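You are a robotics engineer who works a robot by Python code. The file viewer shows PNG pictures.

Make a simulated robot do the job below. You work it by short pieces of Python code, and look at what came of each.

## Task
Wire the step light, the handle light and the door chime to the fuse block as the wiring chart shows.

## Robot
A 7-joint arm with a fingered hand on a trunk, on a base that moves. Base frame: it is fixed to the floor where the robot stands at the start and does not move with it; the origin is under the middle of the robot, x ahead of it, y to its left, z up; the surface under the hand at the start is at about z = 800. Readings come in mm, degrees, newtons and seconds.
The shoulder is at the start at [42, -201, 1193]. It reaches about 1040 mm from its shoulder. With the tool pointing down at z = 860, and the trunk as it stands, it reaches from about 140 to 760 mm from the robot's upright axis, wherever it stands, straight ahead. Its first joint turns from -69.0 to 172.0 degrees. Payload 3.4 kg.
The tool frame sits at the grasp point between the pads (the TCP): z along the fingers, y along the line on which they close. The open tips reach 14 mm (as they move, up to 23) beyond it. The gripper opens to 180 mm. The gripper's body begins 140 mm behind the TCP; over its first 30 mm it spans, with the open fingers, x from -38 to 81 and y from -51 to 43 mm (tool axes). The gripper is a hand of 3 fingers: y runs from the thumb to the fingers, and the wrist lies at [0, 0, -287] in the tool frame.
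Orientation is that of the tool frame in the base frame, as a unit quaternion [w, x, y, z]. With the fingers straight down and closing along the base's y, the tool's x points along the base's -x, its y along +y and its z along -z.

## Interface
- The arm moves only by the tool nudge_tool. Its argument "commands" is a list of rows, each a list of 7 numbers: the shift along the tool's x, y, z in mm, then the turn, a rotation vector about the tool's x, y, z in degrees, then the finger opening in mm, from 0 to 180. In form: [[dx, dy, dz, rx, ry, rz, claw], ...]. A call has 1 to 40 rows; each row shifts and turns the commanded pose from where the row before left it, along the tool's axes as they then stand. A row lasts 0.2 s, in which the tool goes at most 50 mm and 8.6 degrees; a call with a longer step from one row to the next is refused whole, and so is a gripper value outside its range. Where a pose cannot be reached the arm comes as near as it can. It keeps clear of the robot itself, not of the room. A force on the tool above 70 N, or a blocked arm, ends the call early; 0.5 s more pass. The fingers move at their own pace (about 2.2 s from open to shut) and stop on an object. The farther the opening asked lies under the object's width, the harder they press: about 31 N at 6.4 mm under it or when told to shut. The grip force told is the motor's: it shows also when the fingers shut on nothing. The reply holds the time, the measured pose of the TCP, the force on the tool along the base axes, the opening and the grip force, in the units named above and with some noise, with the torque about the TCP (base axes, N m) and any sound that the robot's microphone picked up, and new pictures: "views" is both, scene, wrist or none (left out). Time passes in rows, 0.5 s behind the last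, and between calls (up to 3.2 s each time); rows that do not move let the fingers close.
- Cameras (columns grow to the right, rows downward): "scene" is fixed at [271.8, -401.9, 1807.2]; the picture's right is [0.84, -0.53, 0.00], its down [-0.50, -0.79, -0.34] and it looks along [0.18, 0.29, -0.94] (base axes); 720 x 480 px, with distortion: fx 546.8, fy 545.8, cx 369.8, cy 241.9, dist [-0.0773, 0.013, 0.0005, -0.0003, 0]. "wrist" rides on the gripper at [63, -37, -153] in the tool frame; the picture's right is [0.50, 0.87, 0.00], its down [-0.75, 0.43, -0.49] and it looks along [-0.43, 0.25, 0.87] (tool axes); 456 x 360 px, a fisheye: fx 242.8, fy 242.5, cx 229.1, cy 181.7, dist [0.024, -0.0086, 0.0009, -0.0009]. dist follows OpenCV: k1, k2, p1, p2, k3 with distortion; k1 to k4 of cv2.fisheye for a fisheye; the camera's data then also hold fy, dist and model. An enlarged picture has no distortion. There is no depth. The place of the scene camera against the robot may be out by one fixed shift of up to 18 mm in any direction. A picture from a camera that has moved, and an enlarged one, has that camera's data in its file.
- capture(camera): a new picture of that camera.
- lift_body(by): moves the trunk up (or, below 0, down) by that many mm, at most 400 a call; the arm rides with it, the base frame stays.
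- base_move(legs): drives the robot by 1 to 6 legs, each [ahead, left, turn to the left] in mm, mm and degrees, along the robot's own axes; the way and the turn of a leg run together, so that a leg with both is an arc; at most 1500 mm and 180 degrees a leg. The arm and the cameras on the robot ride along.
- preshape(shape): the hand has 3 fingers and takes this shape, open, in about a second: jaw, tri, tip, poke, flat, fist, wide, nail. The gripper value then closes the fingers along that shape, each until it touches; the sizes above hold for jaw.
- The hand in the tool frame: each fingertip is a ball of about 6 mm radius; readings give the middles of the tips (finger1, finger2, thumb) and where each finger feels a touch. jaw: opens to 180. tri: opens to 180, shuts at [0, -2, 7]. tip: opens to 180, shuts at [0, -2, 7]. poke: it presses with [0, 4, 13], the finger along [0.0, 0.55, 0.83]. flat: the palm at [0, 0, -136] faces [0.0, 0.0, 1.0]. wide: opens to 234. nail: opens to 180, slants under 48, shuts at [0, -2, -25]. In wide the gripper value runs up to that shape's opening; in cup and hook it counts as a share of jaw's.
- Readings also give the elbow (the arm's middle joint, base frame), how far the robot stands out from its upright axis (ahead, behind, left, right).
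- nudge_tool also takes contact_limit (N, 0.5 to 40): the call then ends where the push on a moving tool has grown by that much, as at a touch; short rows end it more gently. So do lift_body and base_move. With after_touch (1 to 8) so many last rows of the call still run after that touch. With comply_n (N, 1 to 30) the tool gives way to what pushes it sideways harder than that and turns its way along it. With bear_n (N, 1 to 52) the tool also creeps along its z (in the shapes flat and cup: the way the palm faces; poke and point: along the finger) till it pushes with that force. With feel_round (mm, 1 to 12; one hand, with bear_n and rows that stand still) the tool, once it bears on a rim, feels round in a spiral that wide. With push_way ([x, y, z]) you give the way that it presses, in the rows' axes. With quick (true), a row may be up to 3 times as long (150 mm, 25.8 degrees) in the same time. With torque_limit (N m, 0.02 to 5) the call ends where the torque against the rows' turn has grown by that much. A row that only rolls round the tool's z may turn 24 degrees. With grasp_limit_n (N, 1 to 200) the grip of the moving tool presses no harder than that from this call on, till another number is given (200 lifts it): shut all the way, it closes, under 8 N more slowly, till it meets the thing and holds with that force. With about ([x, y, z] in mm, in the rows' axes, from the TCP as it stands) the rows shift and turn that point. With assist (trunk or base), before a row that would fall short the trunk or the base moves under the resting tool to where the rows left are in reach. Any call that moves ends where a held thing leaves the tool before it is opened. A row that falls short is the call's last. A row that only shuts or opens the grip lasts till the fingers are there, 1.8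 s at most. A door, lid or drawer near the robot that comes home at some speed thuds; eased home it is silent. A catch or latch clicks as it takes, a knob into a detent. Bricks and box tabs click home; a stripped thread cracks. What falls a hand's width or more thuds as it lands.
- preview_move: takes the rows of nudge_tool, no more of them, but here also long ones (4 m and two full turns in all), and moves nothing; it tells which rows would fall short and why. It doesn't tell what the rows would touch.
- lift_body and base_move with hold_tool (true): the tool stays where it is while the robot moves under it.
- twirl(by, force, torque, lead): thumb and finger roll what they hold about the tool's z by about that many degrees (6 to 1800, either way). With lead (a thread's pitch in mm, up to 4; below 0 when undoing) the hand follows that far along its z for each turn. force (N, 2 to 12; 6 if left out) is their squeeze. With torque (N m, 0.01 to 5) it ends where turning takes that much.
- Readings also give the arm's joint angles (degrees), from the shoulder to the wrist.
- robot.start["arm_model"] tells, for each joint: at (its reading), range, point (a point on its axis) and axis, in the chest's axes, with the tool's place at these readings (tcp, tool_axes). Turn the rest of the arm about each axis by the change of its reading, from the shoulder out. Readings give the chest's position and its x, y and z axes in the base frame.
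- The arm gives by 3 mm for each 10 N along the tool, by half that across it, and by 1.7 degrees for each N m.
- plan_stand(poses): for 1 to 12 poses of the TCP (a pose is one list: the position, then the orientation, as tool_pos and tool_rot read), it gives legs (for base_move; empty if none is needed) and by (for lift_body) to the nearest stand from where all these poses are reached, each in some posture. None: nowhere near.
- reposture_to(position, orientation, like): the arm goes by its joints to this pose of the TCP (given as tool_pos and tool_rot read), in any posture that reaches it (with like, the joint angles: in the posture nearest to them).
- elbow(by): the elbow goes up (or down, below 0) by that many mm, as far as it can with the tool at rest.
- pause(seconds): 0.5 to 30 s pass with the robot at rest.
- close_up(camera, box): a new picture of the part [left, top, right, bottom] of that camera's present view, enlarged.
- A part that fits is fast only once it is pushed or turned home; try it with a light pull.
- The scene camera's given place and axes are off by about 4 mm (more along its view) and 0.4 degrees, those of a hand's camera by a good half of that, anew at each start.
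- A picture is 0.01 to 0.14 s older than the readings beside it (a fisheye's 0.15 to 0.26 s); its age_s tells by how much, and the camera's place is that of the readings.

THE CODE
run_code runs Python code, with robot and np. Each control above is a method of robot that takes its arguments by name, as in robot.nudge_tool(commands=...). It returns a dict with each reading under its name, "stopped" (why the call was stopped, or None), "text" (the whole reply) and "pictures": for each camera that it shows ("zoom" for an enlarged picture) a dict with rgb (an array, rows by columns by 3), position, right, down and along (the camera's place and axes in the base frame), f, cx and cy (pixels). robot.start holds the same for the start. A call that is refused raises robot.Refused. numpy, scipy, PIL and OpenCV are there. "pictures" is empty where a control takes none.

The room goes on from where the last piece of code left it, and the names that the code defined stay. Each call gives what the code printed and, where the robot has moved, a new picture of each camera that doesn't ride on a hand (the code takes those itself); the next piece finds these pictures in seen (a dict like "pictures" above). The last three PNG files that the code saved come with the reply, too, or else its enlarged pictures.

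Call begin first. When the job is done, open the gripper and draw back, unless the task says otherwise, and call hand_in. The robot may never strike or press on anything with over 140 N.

Request:
begin()

```text
The code runs in /workdir/runs/start0.
time: 0.0
tool_pos: [440.7, -48.3, 1098.8]
tool_rot: [0.0, 0.0, 1.0, 0.0]
contact_force: [-0.6, 0.1, 0.3]
wrist_torque: [-0.03, 0.01, 0.0]
opening: 180.0
finger_force: 0.1
shape: jaw
fingertips: [[83.2, 47.9, 7.5], [-83.3, 48.1, 7.5], [1.0, -95.9, 7.5]]
joint angles: [97.9, 30.7, -60.3, 123.0, 111.2, -114.2, 7.8]
elbow: [384.1, -372.7, 1233.6]
trunk travel left (down, up): [-300.0, 242.0]
robot x, y, heading: [3.2, -0.5, 0.1]
stands out: [534.0, 255.0, 237.0, 457.0]
chest position: [24.2, -4.2, 1194.3]
chest axes: [[0.9972, 0.0002, -0.0753], [0.0, 1.0, 0.0033], [0.0753, -0.0033, 0.9972]]
at 0 s; pictures: scene
```

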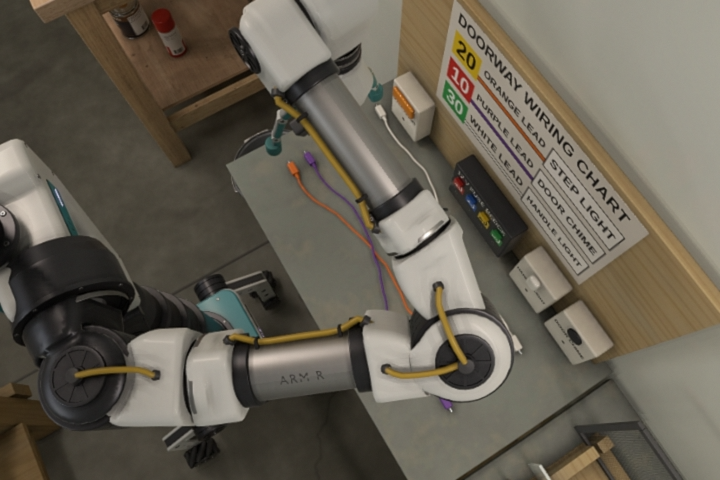

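```python
import numpy as np, cv2, json
from PIL import Image
print(robot.start.keys())
print(robot.start['text'] if 'text' in robot.start else '')
print(robot.start['arm_model'])
for k,v in robot.start['pictures'].items():
    print(k,{a:b for a,b in v.items() if a!='rgb'})
r=robot.capture(camera='wrist')
print(r['text'])
p=r['pictures']['wrist']
print({a:b for a,b in p.items() if a!='rgb'})
Image.fromarray(p['rgb']).resize((912,720),Image.LANCZOS).save('w.png')
r=robot.close_up(camera='scene',box=[420,0,660,300])
Image.fromarray(r['pictures']['zoom']['rgb']).save('z1.png')
print({a:b for a,b in r['pictures']['zoom'].items() if a!='rgb'}, r['pictures']['zoom']['rgb'].shape)
r=robot.close_up(camera='scene',box=[430,140,550,260])
Image.fromarray(r['pictures']['zoom']['rgb']).save('z2.png')
```

```text
dict_keys(['stopped', 'text', 'time', 'tool_pos', 'tool_rot', 'contact_force', 'wrist_torque', 'opening', 'finger_force', 'shape', 'fingertips', 'joint angles', 'elbow', 'trunk travel left (down, up)', 'robot x, y, heading', 'stands out', 'chest position', 'chest axes', 'pictures', 'arm_model'])
time: 0.0
tool_pos: [440.7, -48.3, 1098.8]
tool_rot: [0.0, 0.0, 1.0, 0.0]
contact_force: [-0.6, 0.1, 0.3]
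wrist_torque: [-0.03, 0.01, 0.0]
opening: 180.0
finger_force: 0.1
shape: jaw
fingertips: [[83.2, 47.9, 7.5], [-83.3, 48.1, 7.5], [1.0, -95.9, 7.5]]
joint angles: [97.9, 30.7, -60.3, 123.0, 111.2, -114.2, 7.8]
elbow: [384.1, -372.7, 1233.6]
trunk travel left (down, up): [-300.0, 242.0]
robot x, y, heading: [3.2, -0.5, 0.1]
stands out: [534.0, 255.0, 237.0, 457.0]
chest position: [24.2, -4.2, 1194.3]
chest axes: [[0.9972, 0.0002, -0.0753], [0.0, 1.0, 0.0033], [0.0753, -0.0033, 0.9972]]
{'at': [97.89, 30.66, -60.33, 123.01, 111.23, -114.23, 7.76], 'range': [[-66.0, 170.0], [-23.0, 147.0], [-147.0, 147.0], [2.0, 144.0], [-164.0, 164.0], [-115.0, 115.0], [-172.0, 172.0]], 'point': [[16.0, -122.1, 0.8], [16.0, -197.1, 1.0], [114.3, -255.9, 15.2], [355.5, -369.2, 65.8], [367.4, -266.8, 123.6], [395.7, -39.1, 223.9], [400.0, -39.4, 169.0]], 'axis': [[-0.0002, -1.0, 0.0033], [0.1405, -0.0033, -0.9901], [0.8515, -0.5098, 0.1225], [-0.3721, -0.423, 0.8262], [-0.1542, 0.9059, 0.3943], [0.9879, 0.1351, 0.0759], [0.0774, -0.0058, -0.997]], 'slides': [False, False, False, False, False, False, False], 'tcp': [417.9, -40.7, -62.5], 'tool_axes': [[-0.997, 0.0, -0.0774], [0.0004, 1.0, -0.0058], [0.0774, -0.0058, -0.997]]}
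scene {'position': array([ 271.8, -401.9, 1807.2]), 'right': array([ 0.845 , -0.5347,  0.    ]), 'down': array([-0.5028, -0.7946, -0.3403]), 'along': array([ 0.1819,  0.2875, -0.9403]), 'f': 546.8, 'cx': 369.8, 'cy': 241.9, 'fy': 545.8, 'dist': array([-0.0773,  0.013 ,  0.0005, -0.0003,  0.    ]), 'model': 'radial', 'age_s': 0.096}
wrist {'position': array([ 378.2,  -84.7, 1249.9]), 'right': array([-0.5003,  0.8658,  0.0017]), 'down': array([0.7539, 0.4347, 0.4927]), 'along': array([ 0.4258,  0.2478, -0.8702]), 'f': 242.8, 'cx': 229.1, 'cy': 181.7, 'fy': 242.5, 'dist': array([ 0.024 , -0.0086,  0.0009, -0.0009]), 'model': 'fisheye', 'age_s': 0.231}
taken
{'position': array([ 378.2,  -84.7, 1249.9]), 'right': array([-0.5003,  0.8658,  0.0017]), 'down': array([0.7539, 0.4347, 0.4927]), 'along': array([ 0.4258,  0.2478, -0.8702]), 'f': 242.8, 'cx': 229.1, 'cy': 181.7, 'fy': 242.5, 'dist': array([ 0.024 , -0.0086,  0.0009, -0.0009]), 'model': 'fisheye', 'age_s': 0.231}
{'position': array([ 271.8, -401.9, 1807.2]), 'right': array([ 0.845 , -0.5347,  0.    ]), 'down': array([-0.5028, -0.7946, -0.3403]), 'along': array([ 0.1819,  0.2875, -0.9403]), 'f': 846.9, 'cx': 115.2, 'cy': 390.0, 'age_s': 0.096} (482, 720, 3)
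at 0 s; pictures: w.png, z1.png, z2.png
```

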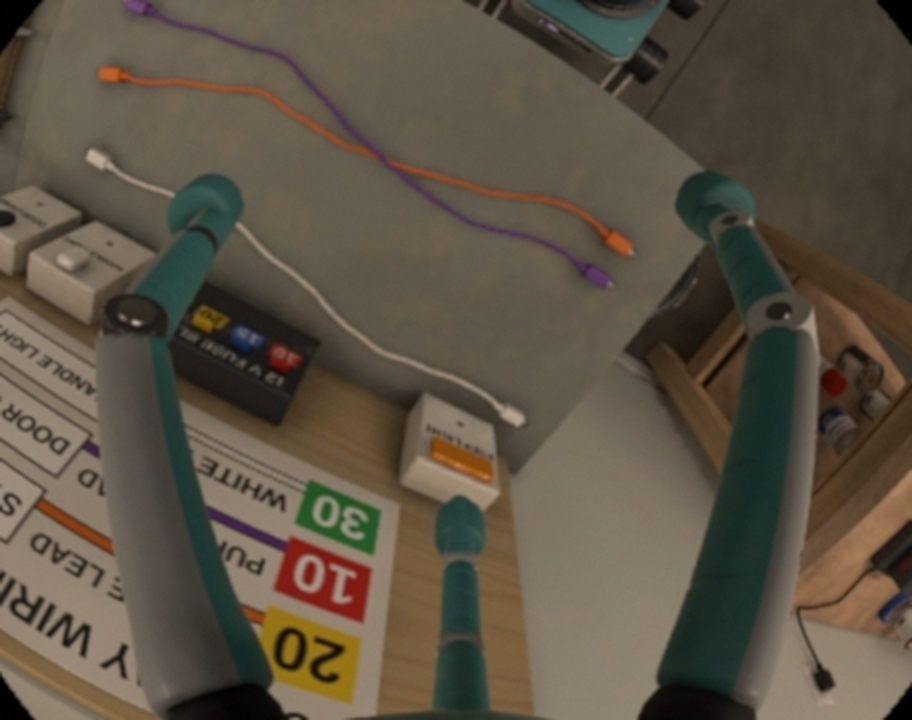

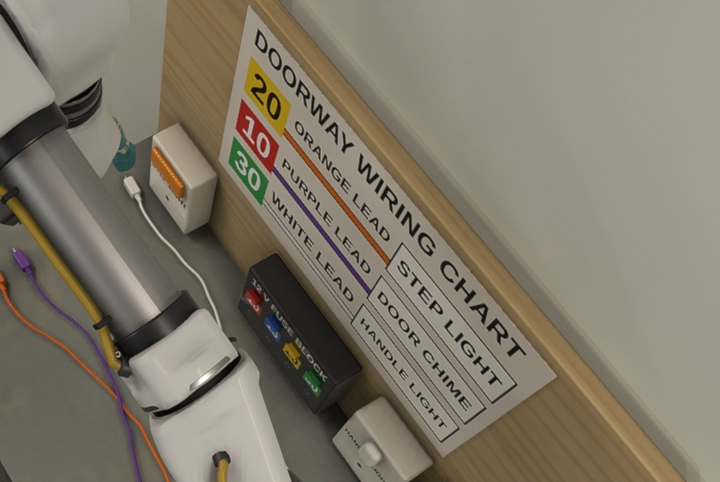

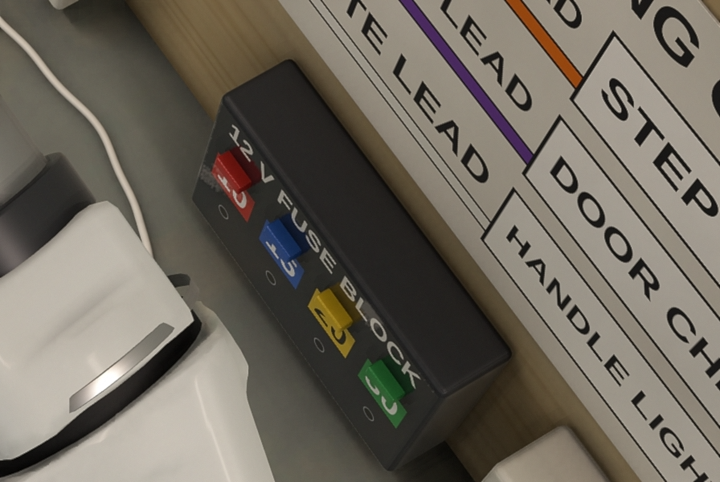

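```python
from scipy.spatial.transform import Rotation as Rot
np.set_printoptions(precision=2,suppress=True,linewidth=160)
def q2R(q): return Rot.from_quat([q[1],q[2],q[3],q[0]]).as_matrix()
def R2q(R):
    q=Rot.from_matrix(R).as_quat(); return [float(q[3]),float(q[0]),float(q[1]),float(q[2])]
def camR(p): return np.array([p['right'],p['down'],p['along']],float)
def Kmat(p): return np.array([[p['f'],0,p['cx']],[0,p.get('fy',p['f']),p['cy']],[0,0,1]],float)
def ray(p,u,v):
    pt=np.array([[[u,v]]],float); m=p.get('model')
    if m=='fisheye': n=cv2.fisheye.undistortPoints(pt,Kmat(p),np.array(p['dist'],float))[0,0]
    elif m=='radial': n=cv2.undistortPoints(pt,Kmat(p),np.array(p['dist'],float))[0,0]
    else: n=np.array([(u-p['cx'])/p['f'],(v-p['cy'])/p['f']])
    d=camR(p).T@np.array([n[0],n[1],1.]); return np.array(p['position'],float),d/np.linalg.norm(d)
def proj(p,X):
    X=np.atleast_2d(np.array(X,float)); c=(X-p['position'])@camR(p).T; m=p.get('model')
    if m=='fisheye': o=cv2.fisheye.projectPoints(c[None],np.zeros(3),np.zeros(3),Kmat(p),np.array(p['dist'],float))[0][0]
    elif m=='radial': o=cv2.projectPoints(c,np.zeros(3),np.zeros(3),Kmat(p),np.array(p['dist'],float))[0][:,0]
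    else: o=np.c_[c[:,0]/c[:,2]*p['f']+p['cx'],c[:,1]/c[:,2]*p['f']+p['cy']]
    return o if len(o)>1 else o[0]
def onz(p,u,v,z):
    o,d=ray(p,u,v); return o+d*(z-o[2])/d[2]
def onplane(p,u,v,P0,n):
    o,d=ray(p,u,v); n=np.array(n,float); return o+d*((np.array(P0)-o)@n)/(d@n)
def tri(obs):
    A=np.zeros((3,3));b=np.zeros(3);rs=[]
    for p,u,v in obs:
        o,d=ray(p,u,v);M=np.eye(3)-np.outer(d,d);A+=M;b+=M@o;rs.append((o,M))
    X=np.linalg.solve(A,b); return X,np.array([np.linalg.norm(M@(X-o)) for o,M in rs])
def save(p,name,s=1):
    im=Image.fromarray(p['rgb'] if isinstance(p,dict) else p)
    if s!=1: im=im.resize((int(im.width*s),int(im.height*s)),Image.LANCZOS)
    im.save(name)
def zoom(cam,box,name=None):
    p=robot.close_up(camera=cam,box=[int(round(b)) for b in box])['pictures']['zoom']
    if name: save(p,name)
    return p
S0=robot.start['pictures']['scene']; W0=p
za=zoom('scene',[495,235,630,370],'z1.png')
zb=zoom('scene',[355,55,475,135],'z2.png')
zc=zoom('scene',[260,130,350,190],'z3.png')
print(za['rgb'].shape,zb['rgb'].shape,zc['rgb'].shape)
for nm,a,b in [('orangeL',(293,168),(620/2,243/2)),('purpleL',(309,158),(597/2,276/2)),('whiteL',(380,111),(512/2,415/2)),('purpleR',(447,405),(138/2,6/2)),('fuse10',(459,183),(285/2,357/2))]:
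    print(nm,tri([(S0,*a),(W0,*b)]))
```

```text
(482, 720, 3) (482, 720, 3) (482, 720, 3)
orangeL (array([392.15,  31.22, 985.21]), array([0.39, 0.39]))
purpleL (array([ 411.62,    6.75, 1038.04]), array([3.75, 3.75]))
whiteL (array([659.31, 164.42, 751.01]), array([9.96, 9.96]))
purpleR (array([ 411.9 , -428.32,  801.67]), array([5.24, 5.24]))
fuse10 (array([ 648.14, -113.72,  873.7 ]), array([11.55, 11.55]))
at 0 s; pictures: z1.png, z2.png, z3.png
```

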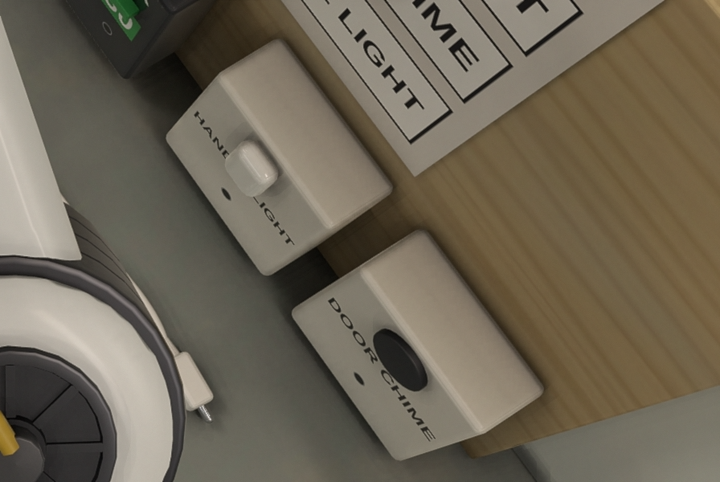

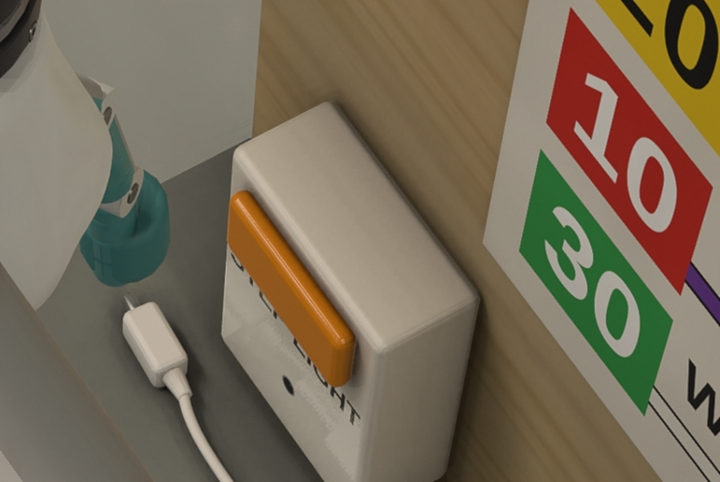

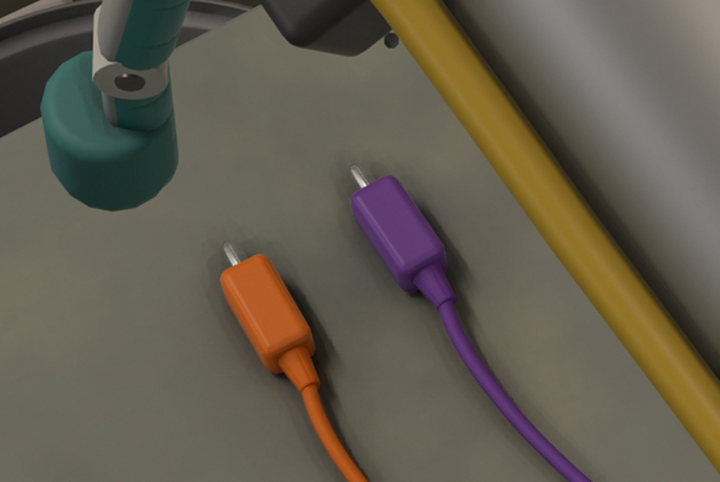

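```python
for nm,a,b in [('orangeL',(293,168),(620/2,243/2)),('purpleL',(309,158),(597/2,276/2)),('whiteL',(380,111),(512/2,415/2)),('purpleR',(447,405),(138/2,6/2)),('whiteR',(516,343),(100/2,159/2))]:
    print(nm,onz(S0,*a,806),onz(W0,*b,806))
print('orangeR',onz(W0,111/2,75/2,806))
for nm,a in [('table corner near L',(227,164)),('table near',(408,479)),('table far R',(609,377)),('board foot R',(572,363))]:
    print(nm,onz(S0,*a,800))
print(onz(W0,512/2,475/2,800),onz(W0,708/2,172/2,800))
state={}
def upd(r):
    if 'tool_pos' in r:
        state.update({k:v for k,v in r.items() if k not in('pictures','text')})
    return r
upd(robot.start)
def cur(): return np.array(state['tool_pos'],float),q2R(state['tool_rot'])
def rows_to(P0,R0,P1,R1,claw,step=40,astep=7):
    P1=np.array(P1,float)
    rv=Rot.from_matrix(R0.T@R1).as_rotvec()
    n=int(max(1,np.ceil(np.linalg.norm(P1-P0)/step),np.ceil(np.degrees(np.linalg.norm(rv))/astep)))
    rows=[];R=R0.copy()
    for i in range(n):
        d=R.T@((P1-P0)/n); rows.append([*map(float,d),*map(float,np.degrees(rv/n)),float(claw)])
        R=R@Rot.from_rotvec(rv/n).as_matrix()
    return rows
def brief(r):
    print('stop',r.get('stopped'),'t',r.get('time'),'pos',r.get('tool_pos'),'rot',r.get('tool_rot'),'F',r.get('contact_force'),'T',r.get('wrist_torque'),'op',r.get('opening'),'ff',r.get('finger_force'),'J',r.get('joint angles'))
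P,R=cur()
r=robot.preview_move(commands=rows_to(P,R,[300,-450,1100],R,180,step=400))
print(r['text'])
```

```text
orangeL [418.68 125.25 806.  ] [401.17 110.25 806.  ]
purpleL [458.1 127.7 806. ] [441.26 110.62 806.  ]
whiteL [643.83 145.15 806.  ] [623.05 127.7  806.  ]
purpleR [ 416.54 -428.79  806.  ] [ 406.42 -423.86  806.  ]
whiteR [ 586.81 -406.89  806.  ] [ 569.53 -406.41  806.  ]
orangeR [ 481.54 -425.01  806.  ]
table corner near L [307.97 210.87 800.  ]
table near [ 290.53 -494.85  800.  ]
table far R [ 695.9  -550.66  800.  ]
board foot R [ 653.96 -492.94  800.  ]
[704.04 182.4  800.  ] [289.66 147.34 800.  ]
would fall short: row 2 (row 2: joint 6 at its end (1 is at the shoulder); short by 79.0 mm and 0.0 degrees; another posture of the arm reaches the last pose; with assist the robot looks for a place from which the rows are in reach)
fingertips at the last pose, as now bent (base frame): [[216.0, -400.0, 1093.0], [382.0, -400.0, 1093.0], [299.0, -544.0, 1093.0]]
at 0 s; pictures: scene
```

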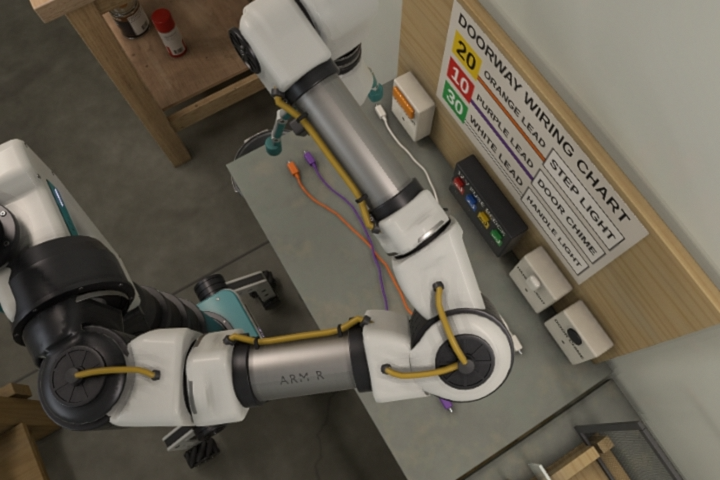

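```python
claw=[180]
def nudge(rows,**k):
    r=upd(robot.nudge_tool(commands=[[float(x) for x in row] for row in rows],**k)); claw[0]=rows[-1][6]; return r
def goto(P1,R1=None,c=None,step=40,astep=7,quiet=False,**k):
    P,R=cur()
    if R1 is None: R1=R
    if c is None: c=claw[0]
    rows=rows_to(P,R,P1,R1,c,step,astep)
    for i in range(0,len(rows),40):
        r=nudge(rows[i:i+40],**k)
        if r['stopped']: break
    if not quiet: brief(r)
    return r
R0=np.diag([-1.,1,-1])
def Rz(a): return Rot.from_euler('z',a,degrees=True).as_matrix()
def Ry(a): return Rot.from_euler('y',a,degrees=True).as_matrix()
def Rx(a): return Rot.from_euler('x',a,degrees=True).as_matrix()
r=upd(robot.preshape(shape='tip')); print(r['text'])
r=goto([440,-150,1020],R0,30)
r=nudge([[0,0,0,0,0,0,30]]*5); print(r['text'])
W1=robot.capture(camera='wrist')['pictures']['wrist']; save(W1,'w.png',2)
```

```text
time: 0.9
tool_pos: [440.2, -48.4, 1098.7]
tool_rot: [0.0, 0.0, 1.0, 0.001]
contact_force: [0.4, 0.2, -0.1]
wrist_torque: [0.02, 0.03, 0.0]
opening: 180.0
finger_force: 0.0
shape: tip
fingertips: [[83.2, 47.9, 7.5], [-83.3, 48.1, 7.5], [1.0, -95.9, 7.5]]
joint angles: [97.9, 30.7, -60.3, 123.1, 111.3, -114.2, 7.8]
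elbow: [387.5, -372.7, 1232.6]
trunk travel left (down, up): [-300.0, 242.0]
robot x, y, heading: [3.2, -0.5, 0.1]
stands out: [533.0, 255.0, 237.0, 457.0]
chest position: [24.2, -4.2, 1194.3]
chest axes: [[0.9972, 0.0002, -0.0753], [0.0, 1.0, 0.0033], [0.0753, -0.0033, 0.9972]]
stop None t 3.2 pos [440.3, -151.2, 1020.2] rot [0.0, 0.0, 1.0, 0.001] F [-0.1, -0.3, 0.3] T [-0.02, 0.01, -0.03] op 31.5 ff 0.1 J [104.0, 51.2, -76.9, 132.7, 108.3, -100.8, -6.1]
time: 4.4
tool_pos: [440.4, -151.2, 1020.3]
tool_rot: [0.0, 0.0, 1.0, 0.001]
contact_force: [0.3, 0.3, 0.2]
mean force: [-0.09, 0.11, -0.25]
wrist_torque: [0.0, 0.05, 0.0]
opening: 29.9
finger_force: 0.0
shape: tip
fingertips: [[18.1, 11.2, 7.4], [-17.6, 11.2, 8.6], [-0.2, -22.4, 6.9]]
joint angles: [104.0, 51.2, -76.9, 132.7, 108.3, -100.8, -6.1]
elbow: [305.8, -483.5, 1234.1]
joints allow a turn about the tool's z of: [180.0, -170.0]
trunk travel left (down, up): [-291.0, 251.0]
robot x, y, heading: [3.2, -0.5, 0.1]
stands out: [506.0, 256.0, 237.0, 561.0]
chest position: [29.1, -5.0, 1185.0]
chest axes: [[0.9966, 0.0004, -0.0829], [0.0, 1.0, 0.0043], [0.0829, -0.0043, 0.9965]]
at 4 s; pictures: scene, w.png
```

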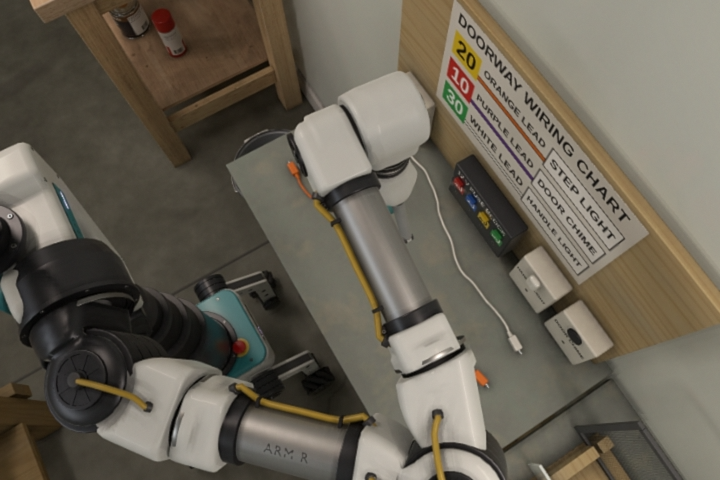

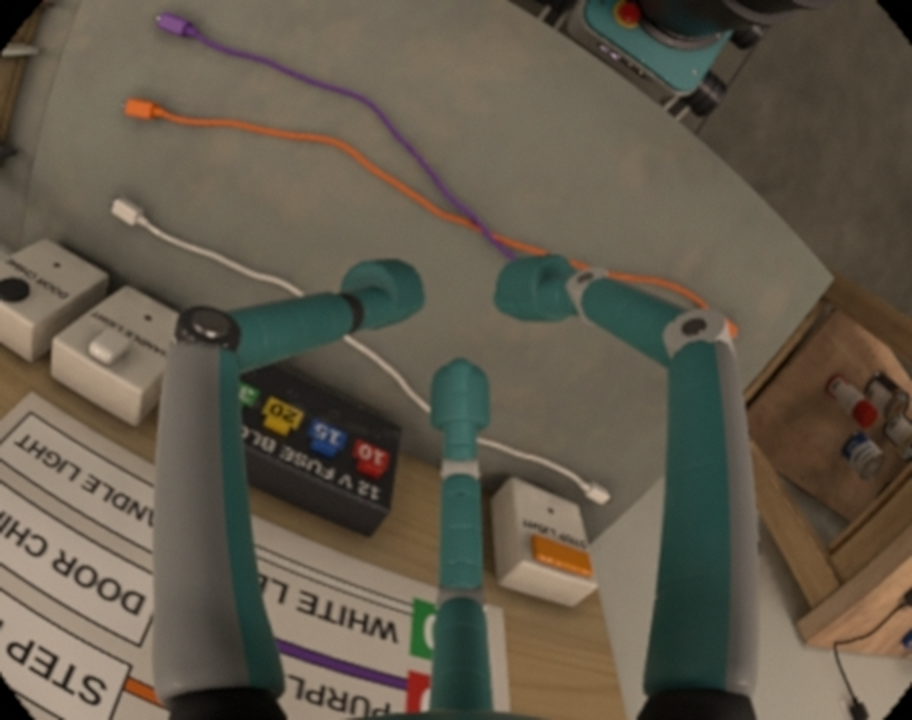

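```python
ims=[]
for sh in ['jaw','tip','nail']:
    r=upd(robot.preshape(shape=sh))
    for c in [60,40,30,22,14,8,0]:
        r=nudge([[0,0,0,0,0,0,c]]*2)
        print(sh,c,r['opening'],r['fingertips'],r['finger_force'])
        if c==14:
            ims.append(zoom('wrist',[120,90,360,250])['rgb'])
    nudge([[0,0,0,0,0,0,60]])
for i,im in enumerate(ims): save(im,f'z{i}.png')
```

```text
jaw 60 59.7 [[30.6, 18.2, 7.0], [-30.6, 18.1, 6.9], [0.0, -35.2, 6.8]] 0.1
jaw 40 39.0 [[23.0, 12.4, 6.7], [-23.1, 14.5, 7.2], [-0.4, -25.5, 6.6]] 0.0
jaw 30 29.7 [[18.5, 10.8, 6.4], [-17.3, 9.9, 6.8], [0.0, -20.7, 7.3]] 0.0
jaw 22 22.7 [[15.0, 8.9, 7.4], [-14.1, 8.2, 7.1], [0.1, -18.2, 7.0]] 0.1
jaw 14 13.2 [[11.0, 6.3, 7.1], [-10.8, 7.6, 8.0], [0.4, -13.7, 7.2]] 0.0
jaw 8 8.1 [[7.0, 3.2, 6.0], [-6.7, 3.4, 6.3], [-0.3, -8.7, 7.2]] 0.0
jaw 0 0.1 [[4.1, 2.6, 7.5], [-2.7, 5.3, 7.9], [-1.1, -0.9, 4.9]] 31.1
tip 60 59.0 [[31.5, 17.7, 7.2], [-31.1, 17.2, 7.2], [0.0, -34.8, 7.5]] 0.1
tip 40 39.2 [[22.3, 13.1, 7.0], [-21.7, 13.0, 6.2], [-0.3, -26.0, 6.2]] 0.0
tip 30 29.3 [[18.5, 10.0, 6.6], [-18.3, 10.2, 6.9], [0.4, -20.9, 7.0]] 0.0
tip 22 22.8 [[13.5, 7.7, 7.2], [-14.5, 8.3, 7.1], [-0.9, -17.8, 6.1]] 0.0
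tip 14 12.6 [[11.2, 6.1, 7.1], [-11.4, 7.6, 7.8], [0.0, -12.8, 7.1]] 0.1
tip 8 8.1 [[6.1, 3.7, 6.0], [-6.6, 3.8, 5.7], [0.1, -9.6, 6.8]] 0.1
tip 0 0.2 [[3.1, 4.5, 6.3], [-4.1, 3.2, 6.5], [-0.1, -0.9, 4.9]] 30.6
nail 60 60.1 [[30.8, 17.8, -8.9], [-30.6, 17.9, -9.4], [-0.8, -36.1, -9.1]] 0.3
nail 40 39.3 [[22.5, 12.4, -25.5], [-21.7, 13.0, -25.9], [0.3, -25.7, -24.9]] 0.0
nail 30 29.4 [[17.4, 11.1, -24.4], [-18.2, 9.8, -25.4], [0.2, -21.0, -24.8]] 0.0
nail 22 21.7 [[15.2, 8.5, -25.1], [-13.7, 8.7, -25.3], [-0.6, -17.0, -25.4]] 0.0
nail 14 14.1 [[10.8, 6.1, -25.4], [-10.1, 6.6, -24.8], [0.4, -13.6, -24.4]] 0.1
nail 8 6.9 [[8.6, 5.1, -24.7], [-8.8, 4.6, -25.0], [0.7, -10.2, -24.5]] 0.0
nail 0 0.0 [[4.0, 3.2, -25.5], [-4.3, 2.8, -26.1], [-0.4, -2.9, -26.8]] 31.1
at 37 s; pictures: scene, z0.png, z1.png, z2.png
```

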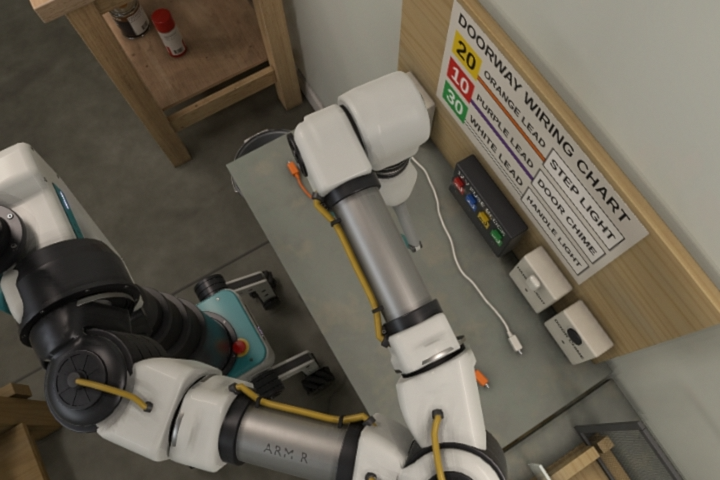

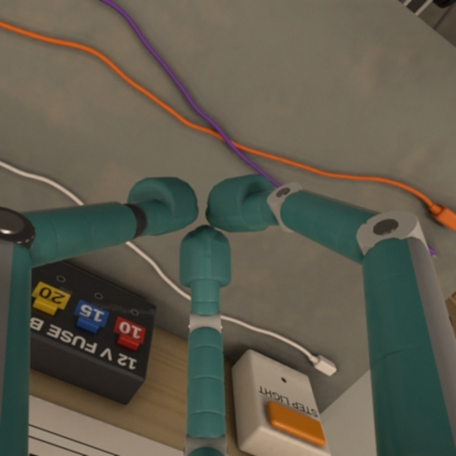

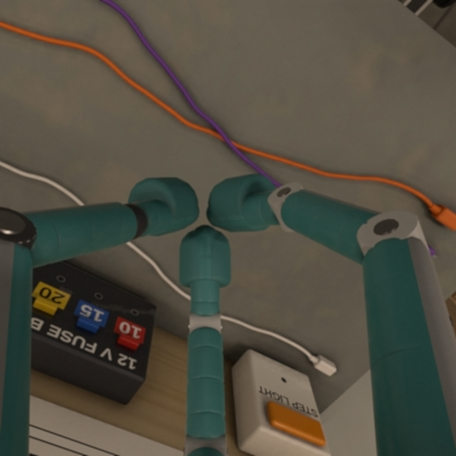

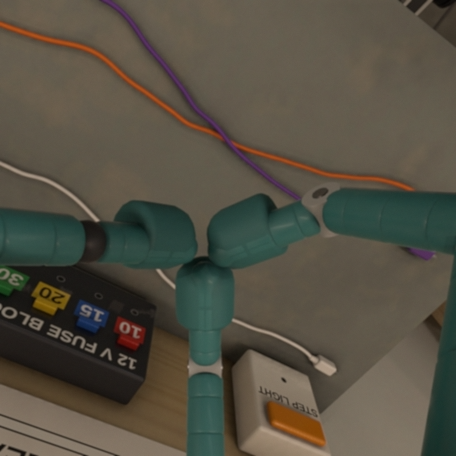

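```python
r=upd(robot.preshape(shape='jaw'))
r=nudge([[0,0,0,0,0,0,16]]*3)
Pt=np.array([440.4,-151.2,1020.3])
def totool(X,P,R): return R.T@(np.array(X)-P)
# thumb plane: tool x = +6 (cap)
for nm,uv in [('knuckle',(208/2,326/2)),('distal',(353/2,312/2)),('tip',(415/2,293/2)),('base',(215/2,690/2))]:
    for off in (0,7):
        print(nm,off,totool(onplane(W1,*uv,Pt+R0@[off,0,0],R0[:,0]),Pt,R0))
Rt=Rx(55)@R0
print(Rt)
P,R=cur()
print(robot.preview_move(commands=rows_to(P,R,[450,-50,1000],Rt,16,step=400,astep=30))['text'])
Rt2=Ry(-60)@R0
print(Rt2)
print(robot.preview_move(commands=rows_to(P,R,[520,-150,1000],Rt2,16,step=400,astep=30))['text'])
```

```text
knuckle 0 [  0.   -64.77 -62.35]
knuckle 7 [  7.   -61.74 -72.32]
distal 0 [  0.   -36.5  -23.81]
distal 7 [  7.   -36.65 -38.1 ]
tip 0 [  0.   -19.33  12.98]
tip 7 [  7.   -21.41  -5.44]
base 0 [   0.    -35.01 -131.61]
base 7 [   7.    -35.32 -133.8 ]
[[-1.    0.    0.  ]
 [ 0.    0.57  0.82]
 [ 0.    0.82 -0.57]]
every row is in reach
fingertips at the last pose, as now bent (base frame): [[438.0, -38.0, 1001.0], [462.0, -38.0, 1001.0], [450.0, -50.0, 984.0]]
[[-0.5   0.    0.87]
 [ 0.    1.    0.  ]
 [-0.87  0.   -0.5 ]]
would fall short: row 1, 2, 3 (row 1: joint 4 at its end (1 is at the shoulder); short by 4.0 mm and 3.0 degrees; the last pose is in reach with the trunk moved by 100.0 mm; with assist the robot looks for a place from which the rows are in reach)
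fingertips at the last pose, as now bent (base frame): [[520.0, -140.0, 986.0], [532.0, -140.0, 1007.0], [526.0, -161.0, 996.0]]
at 41 s; pictures: scene
```

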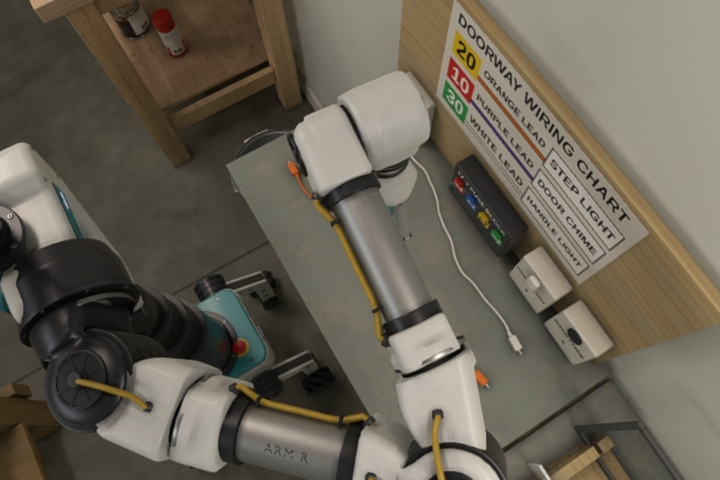

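```python
r=goto([450,-50,1000],Rt,16)
P,R=cur()
S=robot.capture(camera='scene')['pictures']['scene']
u,v=proj(S,P-R[:,2]*50); print(u,v)
zs=zoom('scene',[u-90,v-60,u+90,v+60],'z1.png')
W2=robot.capture(camera='wrist')['pictures']['wrist']; save(W2,'w.png',2)
```

```text
stop None t 43.1 pos [450.2, -47.0, 1000.0] rot [0.001, 0.001, 0.888, 0.46] F [0.7, -0.1, -0.2] T [0.01, 0.0, 0.0] op 16.3 ff 0.1 J [77.8, 69.3, -69.9, 132.9, 118.2, -50.1, -36.7]
358.74198411563725 194.4780591616852
at 43 s; pictures: scene, z1.png, w.png
```

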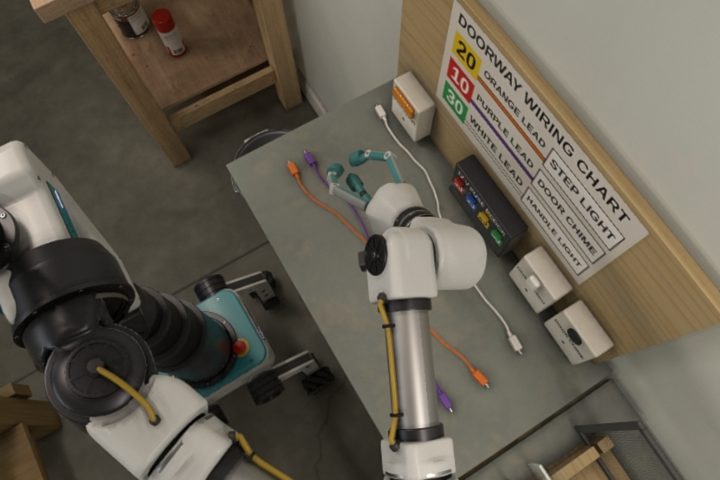

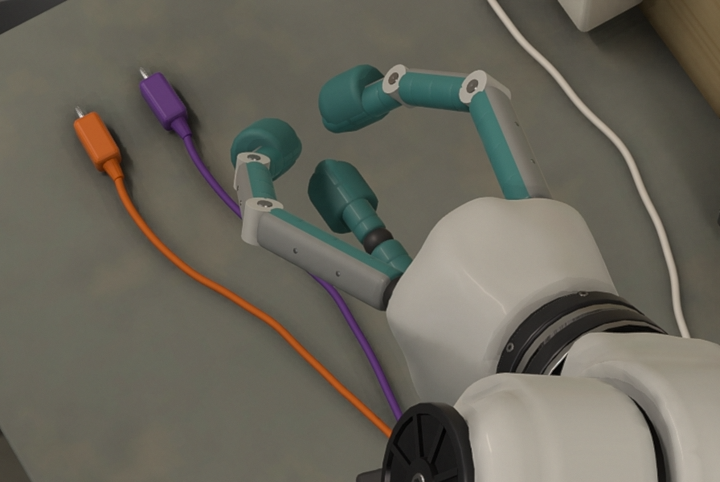

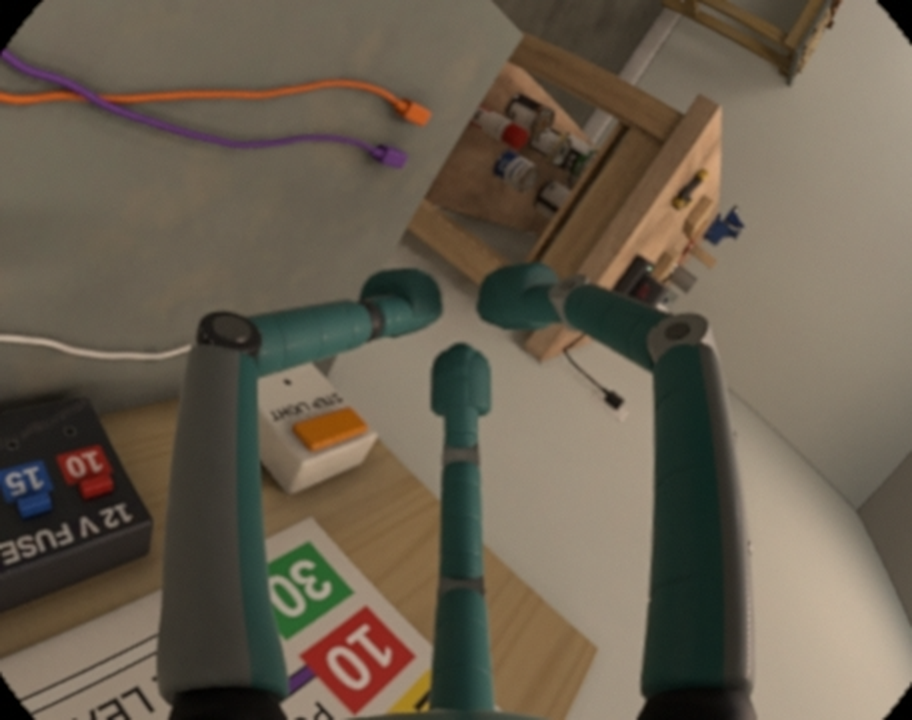

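```python
zs=zoom('scene',[315,140,405,200],'z1.png')
zs2=zoom('scene',[425,325,545,420],'z2.png')
Zs={}
Zs['fuse']=zoom('scene',[435,165,545,265])
Zs['step']=zoom('scene',[365,70,455,150])
Zs['handle']=zoom('scene',[495,240,585,320])
Zs['chime']=zoom('scene',[535,290,625,370])
Zs['L']=zoom('scene',[260,130,350,190])
Zs['R']=zs2
zw=zoom('wrist',[160,110,300,230]); save(zw,'z3.png',1.6)
print(state['fingertips'])
```

```text
[[12.6, 6.9, 6.9], [-11.3, 6.8, 7.3], [0.4, -14.2, 6.5]]
at 43 s; pictures: z1.png, z2.png, z3.png
```

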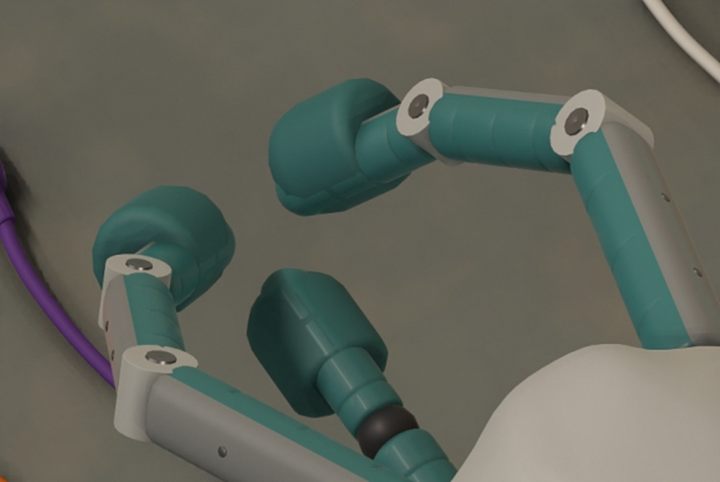

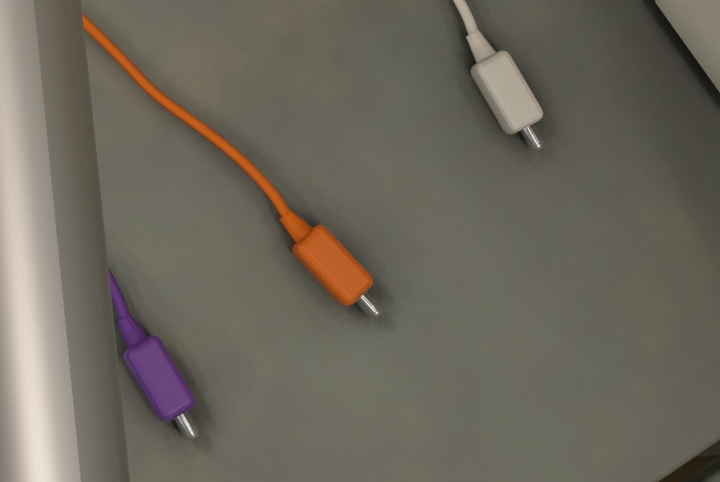

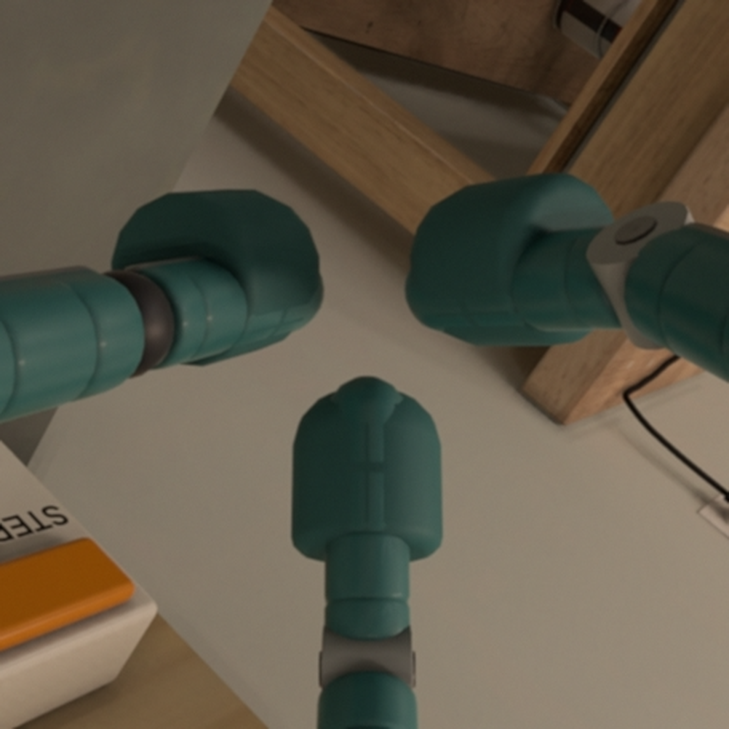

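```python
views=[]
def snap(name=None,s=2):
    p=robot.capture(camera='wrist')['pictures']['wrist']
    if name: save(p,name,s)
    return p
def wzoom(X,half=40,name=None,p=None):
    p=p or snap()
    u,v=proj(p,X)
    z=zoom('wrist',[max(0,u-half),max(0,v-half),min(456,u+half),min(360,v+half)])
    z['P'],z['R']=cur()
    if name: save(z,name)
    return z
def prev(P1,R1,P=None,R=None):
    if P is None: P,R=cur()
    r=robot.preview_move(commands=rows_to(P,R,P1,R1,claw[0],step=100,astep=15)); print(r['text'].split('\n')[0]); return r
Rv=Ry(-25)@R0
prev([520,-120,930],Rv)
r=goto([520,-120,930],Rv,120)
r=upd(robot.pause(seconds=0.7)); brief(r)
W=snap('w.png')
z=wzoom([640,-125,845],70,'z1.png',W); save(z,'z1.png',2)
```

```text
every row is in reach
stop None t 45.5 pos [519.6, -121.7, 930.6] rot [0.215, 0.0, 0.977, 0.004] F [-0.1, 0.3, -0.5] T [0.01, -0.01, 0.0] op 120.3 ff 0.1 J [87.3, 50.1, -89.0, 141.4, 59.1, -91.1, 0.8]
stop None t 46.2 pos [519.4, -121.3, 930.4] rot [0.214, -0.001, 0.977, 0.002] F [0.4, -0.3, -0.5] T [0.02, 0.0, 0.0] op 120.3 ff 0.0 J [87.4, 49.8, -89.0, 141.3, 59.2, -91.4, 0.8]
at 46 s; pictures: scene, w.png, z1.png
```

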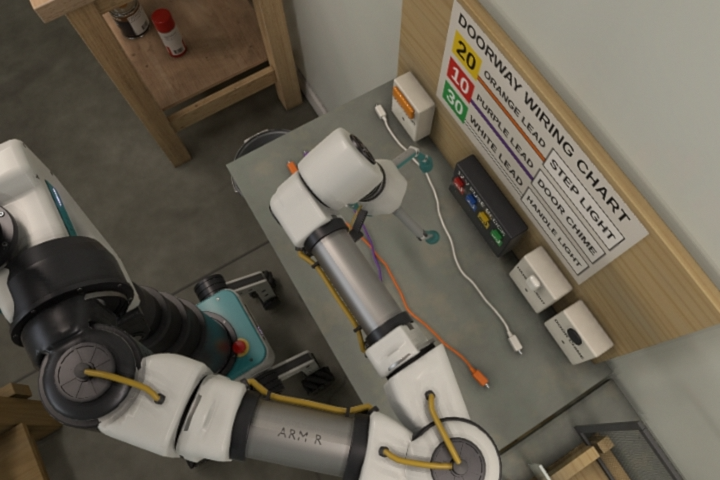

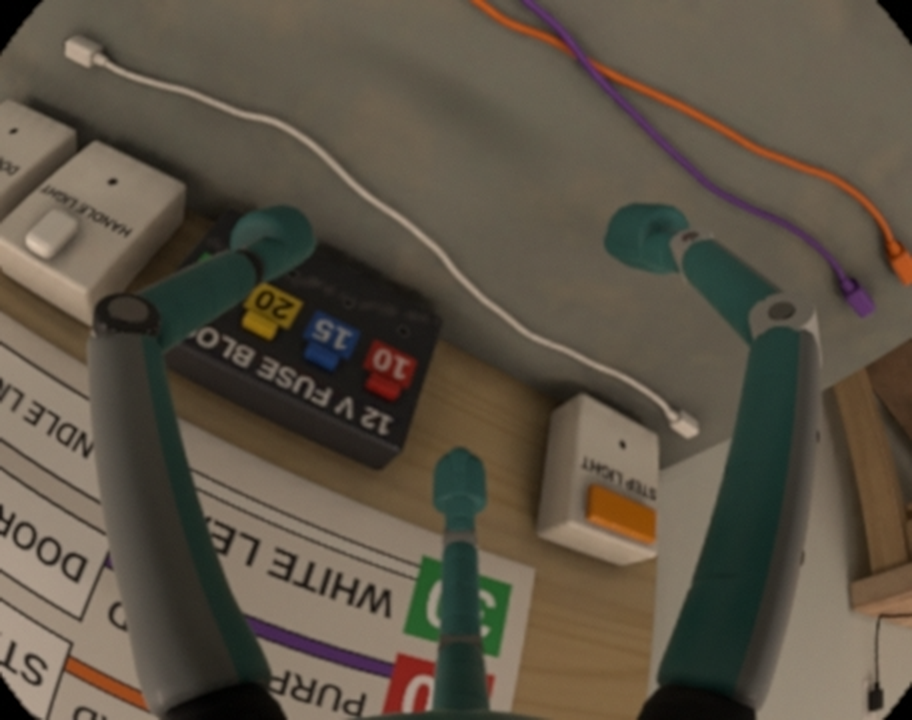

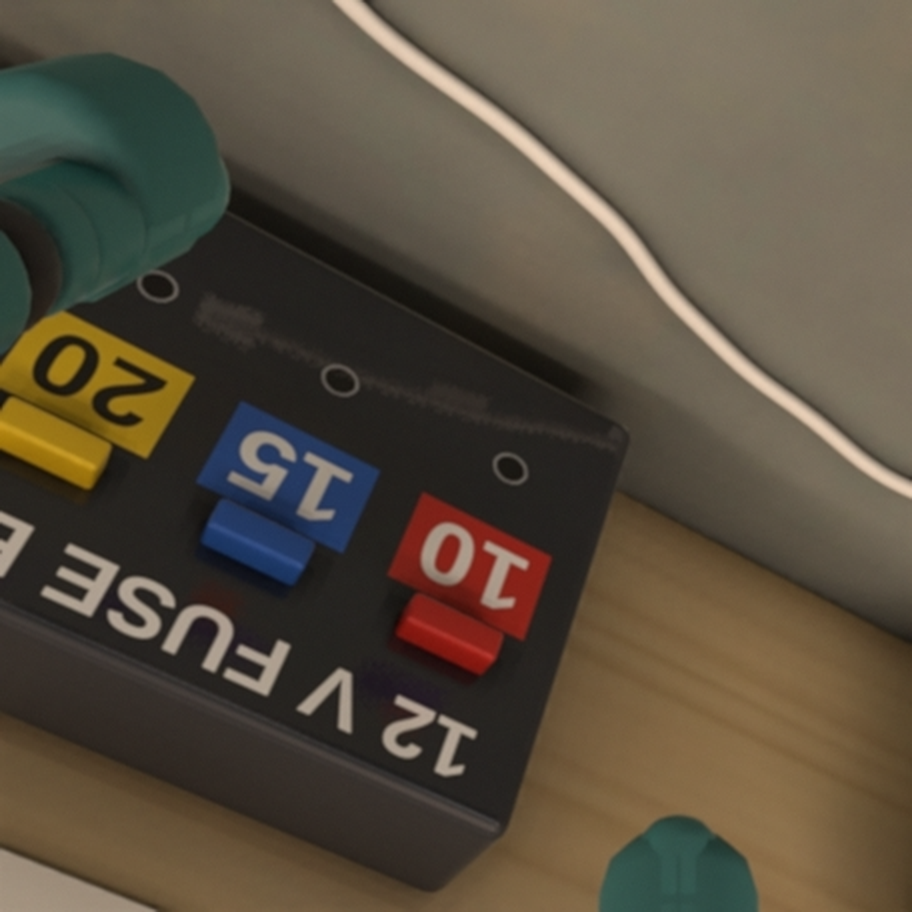

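```python
zA=z; WA=W
def Rg(yaw,th,front='f2'):
    a=Rz(yaw)@np.array([1.,0,0]); up=np.array([0,0,1.]); t=np.radians(th)
    zt=a*np.sin(t)-up*np.cos(t); e=a*np.cos(t)+up*np.sin(t)
    ang={'f2':150,'f1':30,'thumb':-90}[front] if isinstance(front,str) else front
    B=np.c_[e,np.cross(zt,e),zt]
    return B@Rz(-ang)
print(Rg(0,0,180))
R1=Rg(0,45,'f2')
prev([560,-220,880],R1)
r=goto([560,-220,880],R1,120)
r=upd(robot.pause(seconds=0.7)); brief(r)
WB=snap('w.png')
zB=wzoom([640,-125,845],70,None,WB); save(zB,'z1.png',2)
```

```text
[[-1.  0.  0.]
 [ 0.  1.  0.]
 [ 0.  0. -1.]]
every row is in reach
stop None t 48.0 pos [561.3, -220.7, 882.0] rot [0.371, 0.238, 0.892, 0.097] F [0.6, 0.2, -0.5] T [-0.01, 0.02, 0.04] op 120.3 ff 0.0 J [66.3, 67.0, -92.6, 141.0, 15.4, -74.6, 26.4]
stop None t 48.7 pos [561.2, -220.6, 882.2] rot [0.37, 0.239, 0.892, 0.097] F [0.2, -0.1, 0.1] T [0.0, 0.0, -0.01] op 120.3 ff 0.0 J [66.3, 67.0, -92.6, 141.0, 15.3, -74.6, 26.5]
at 49 s; pictures: scene, w.png, z1.png
```

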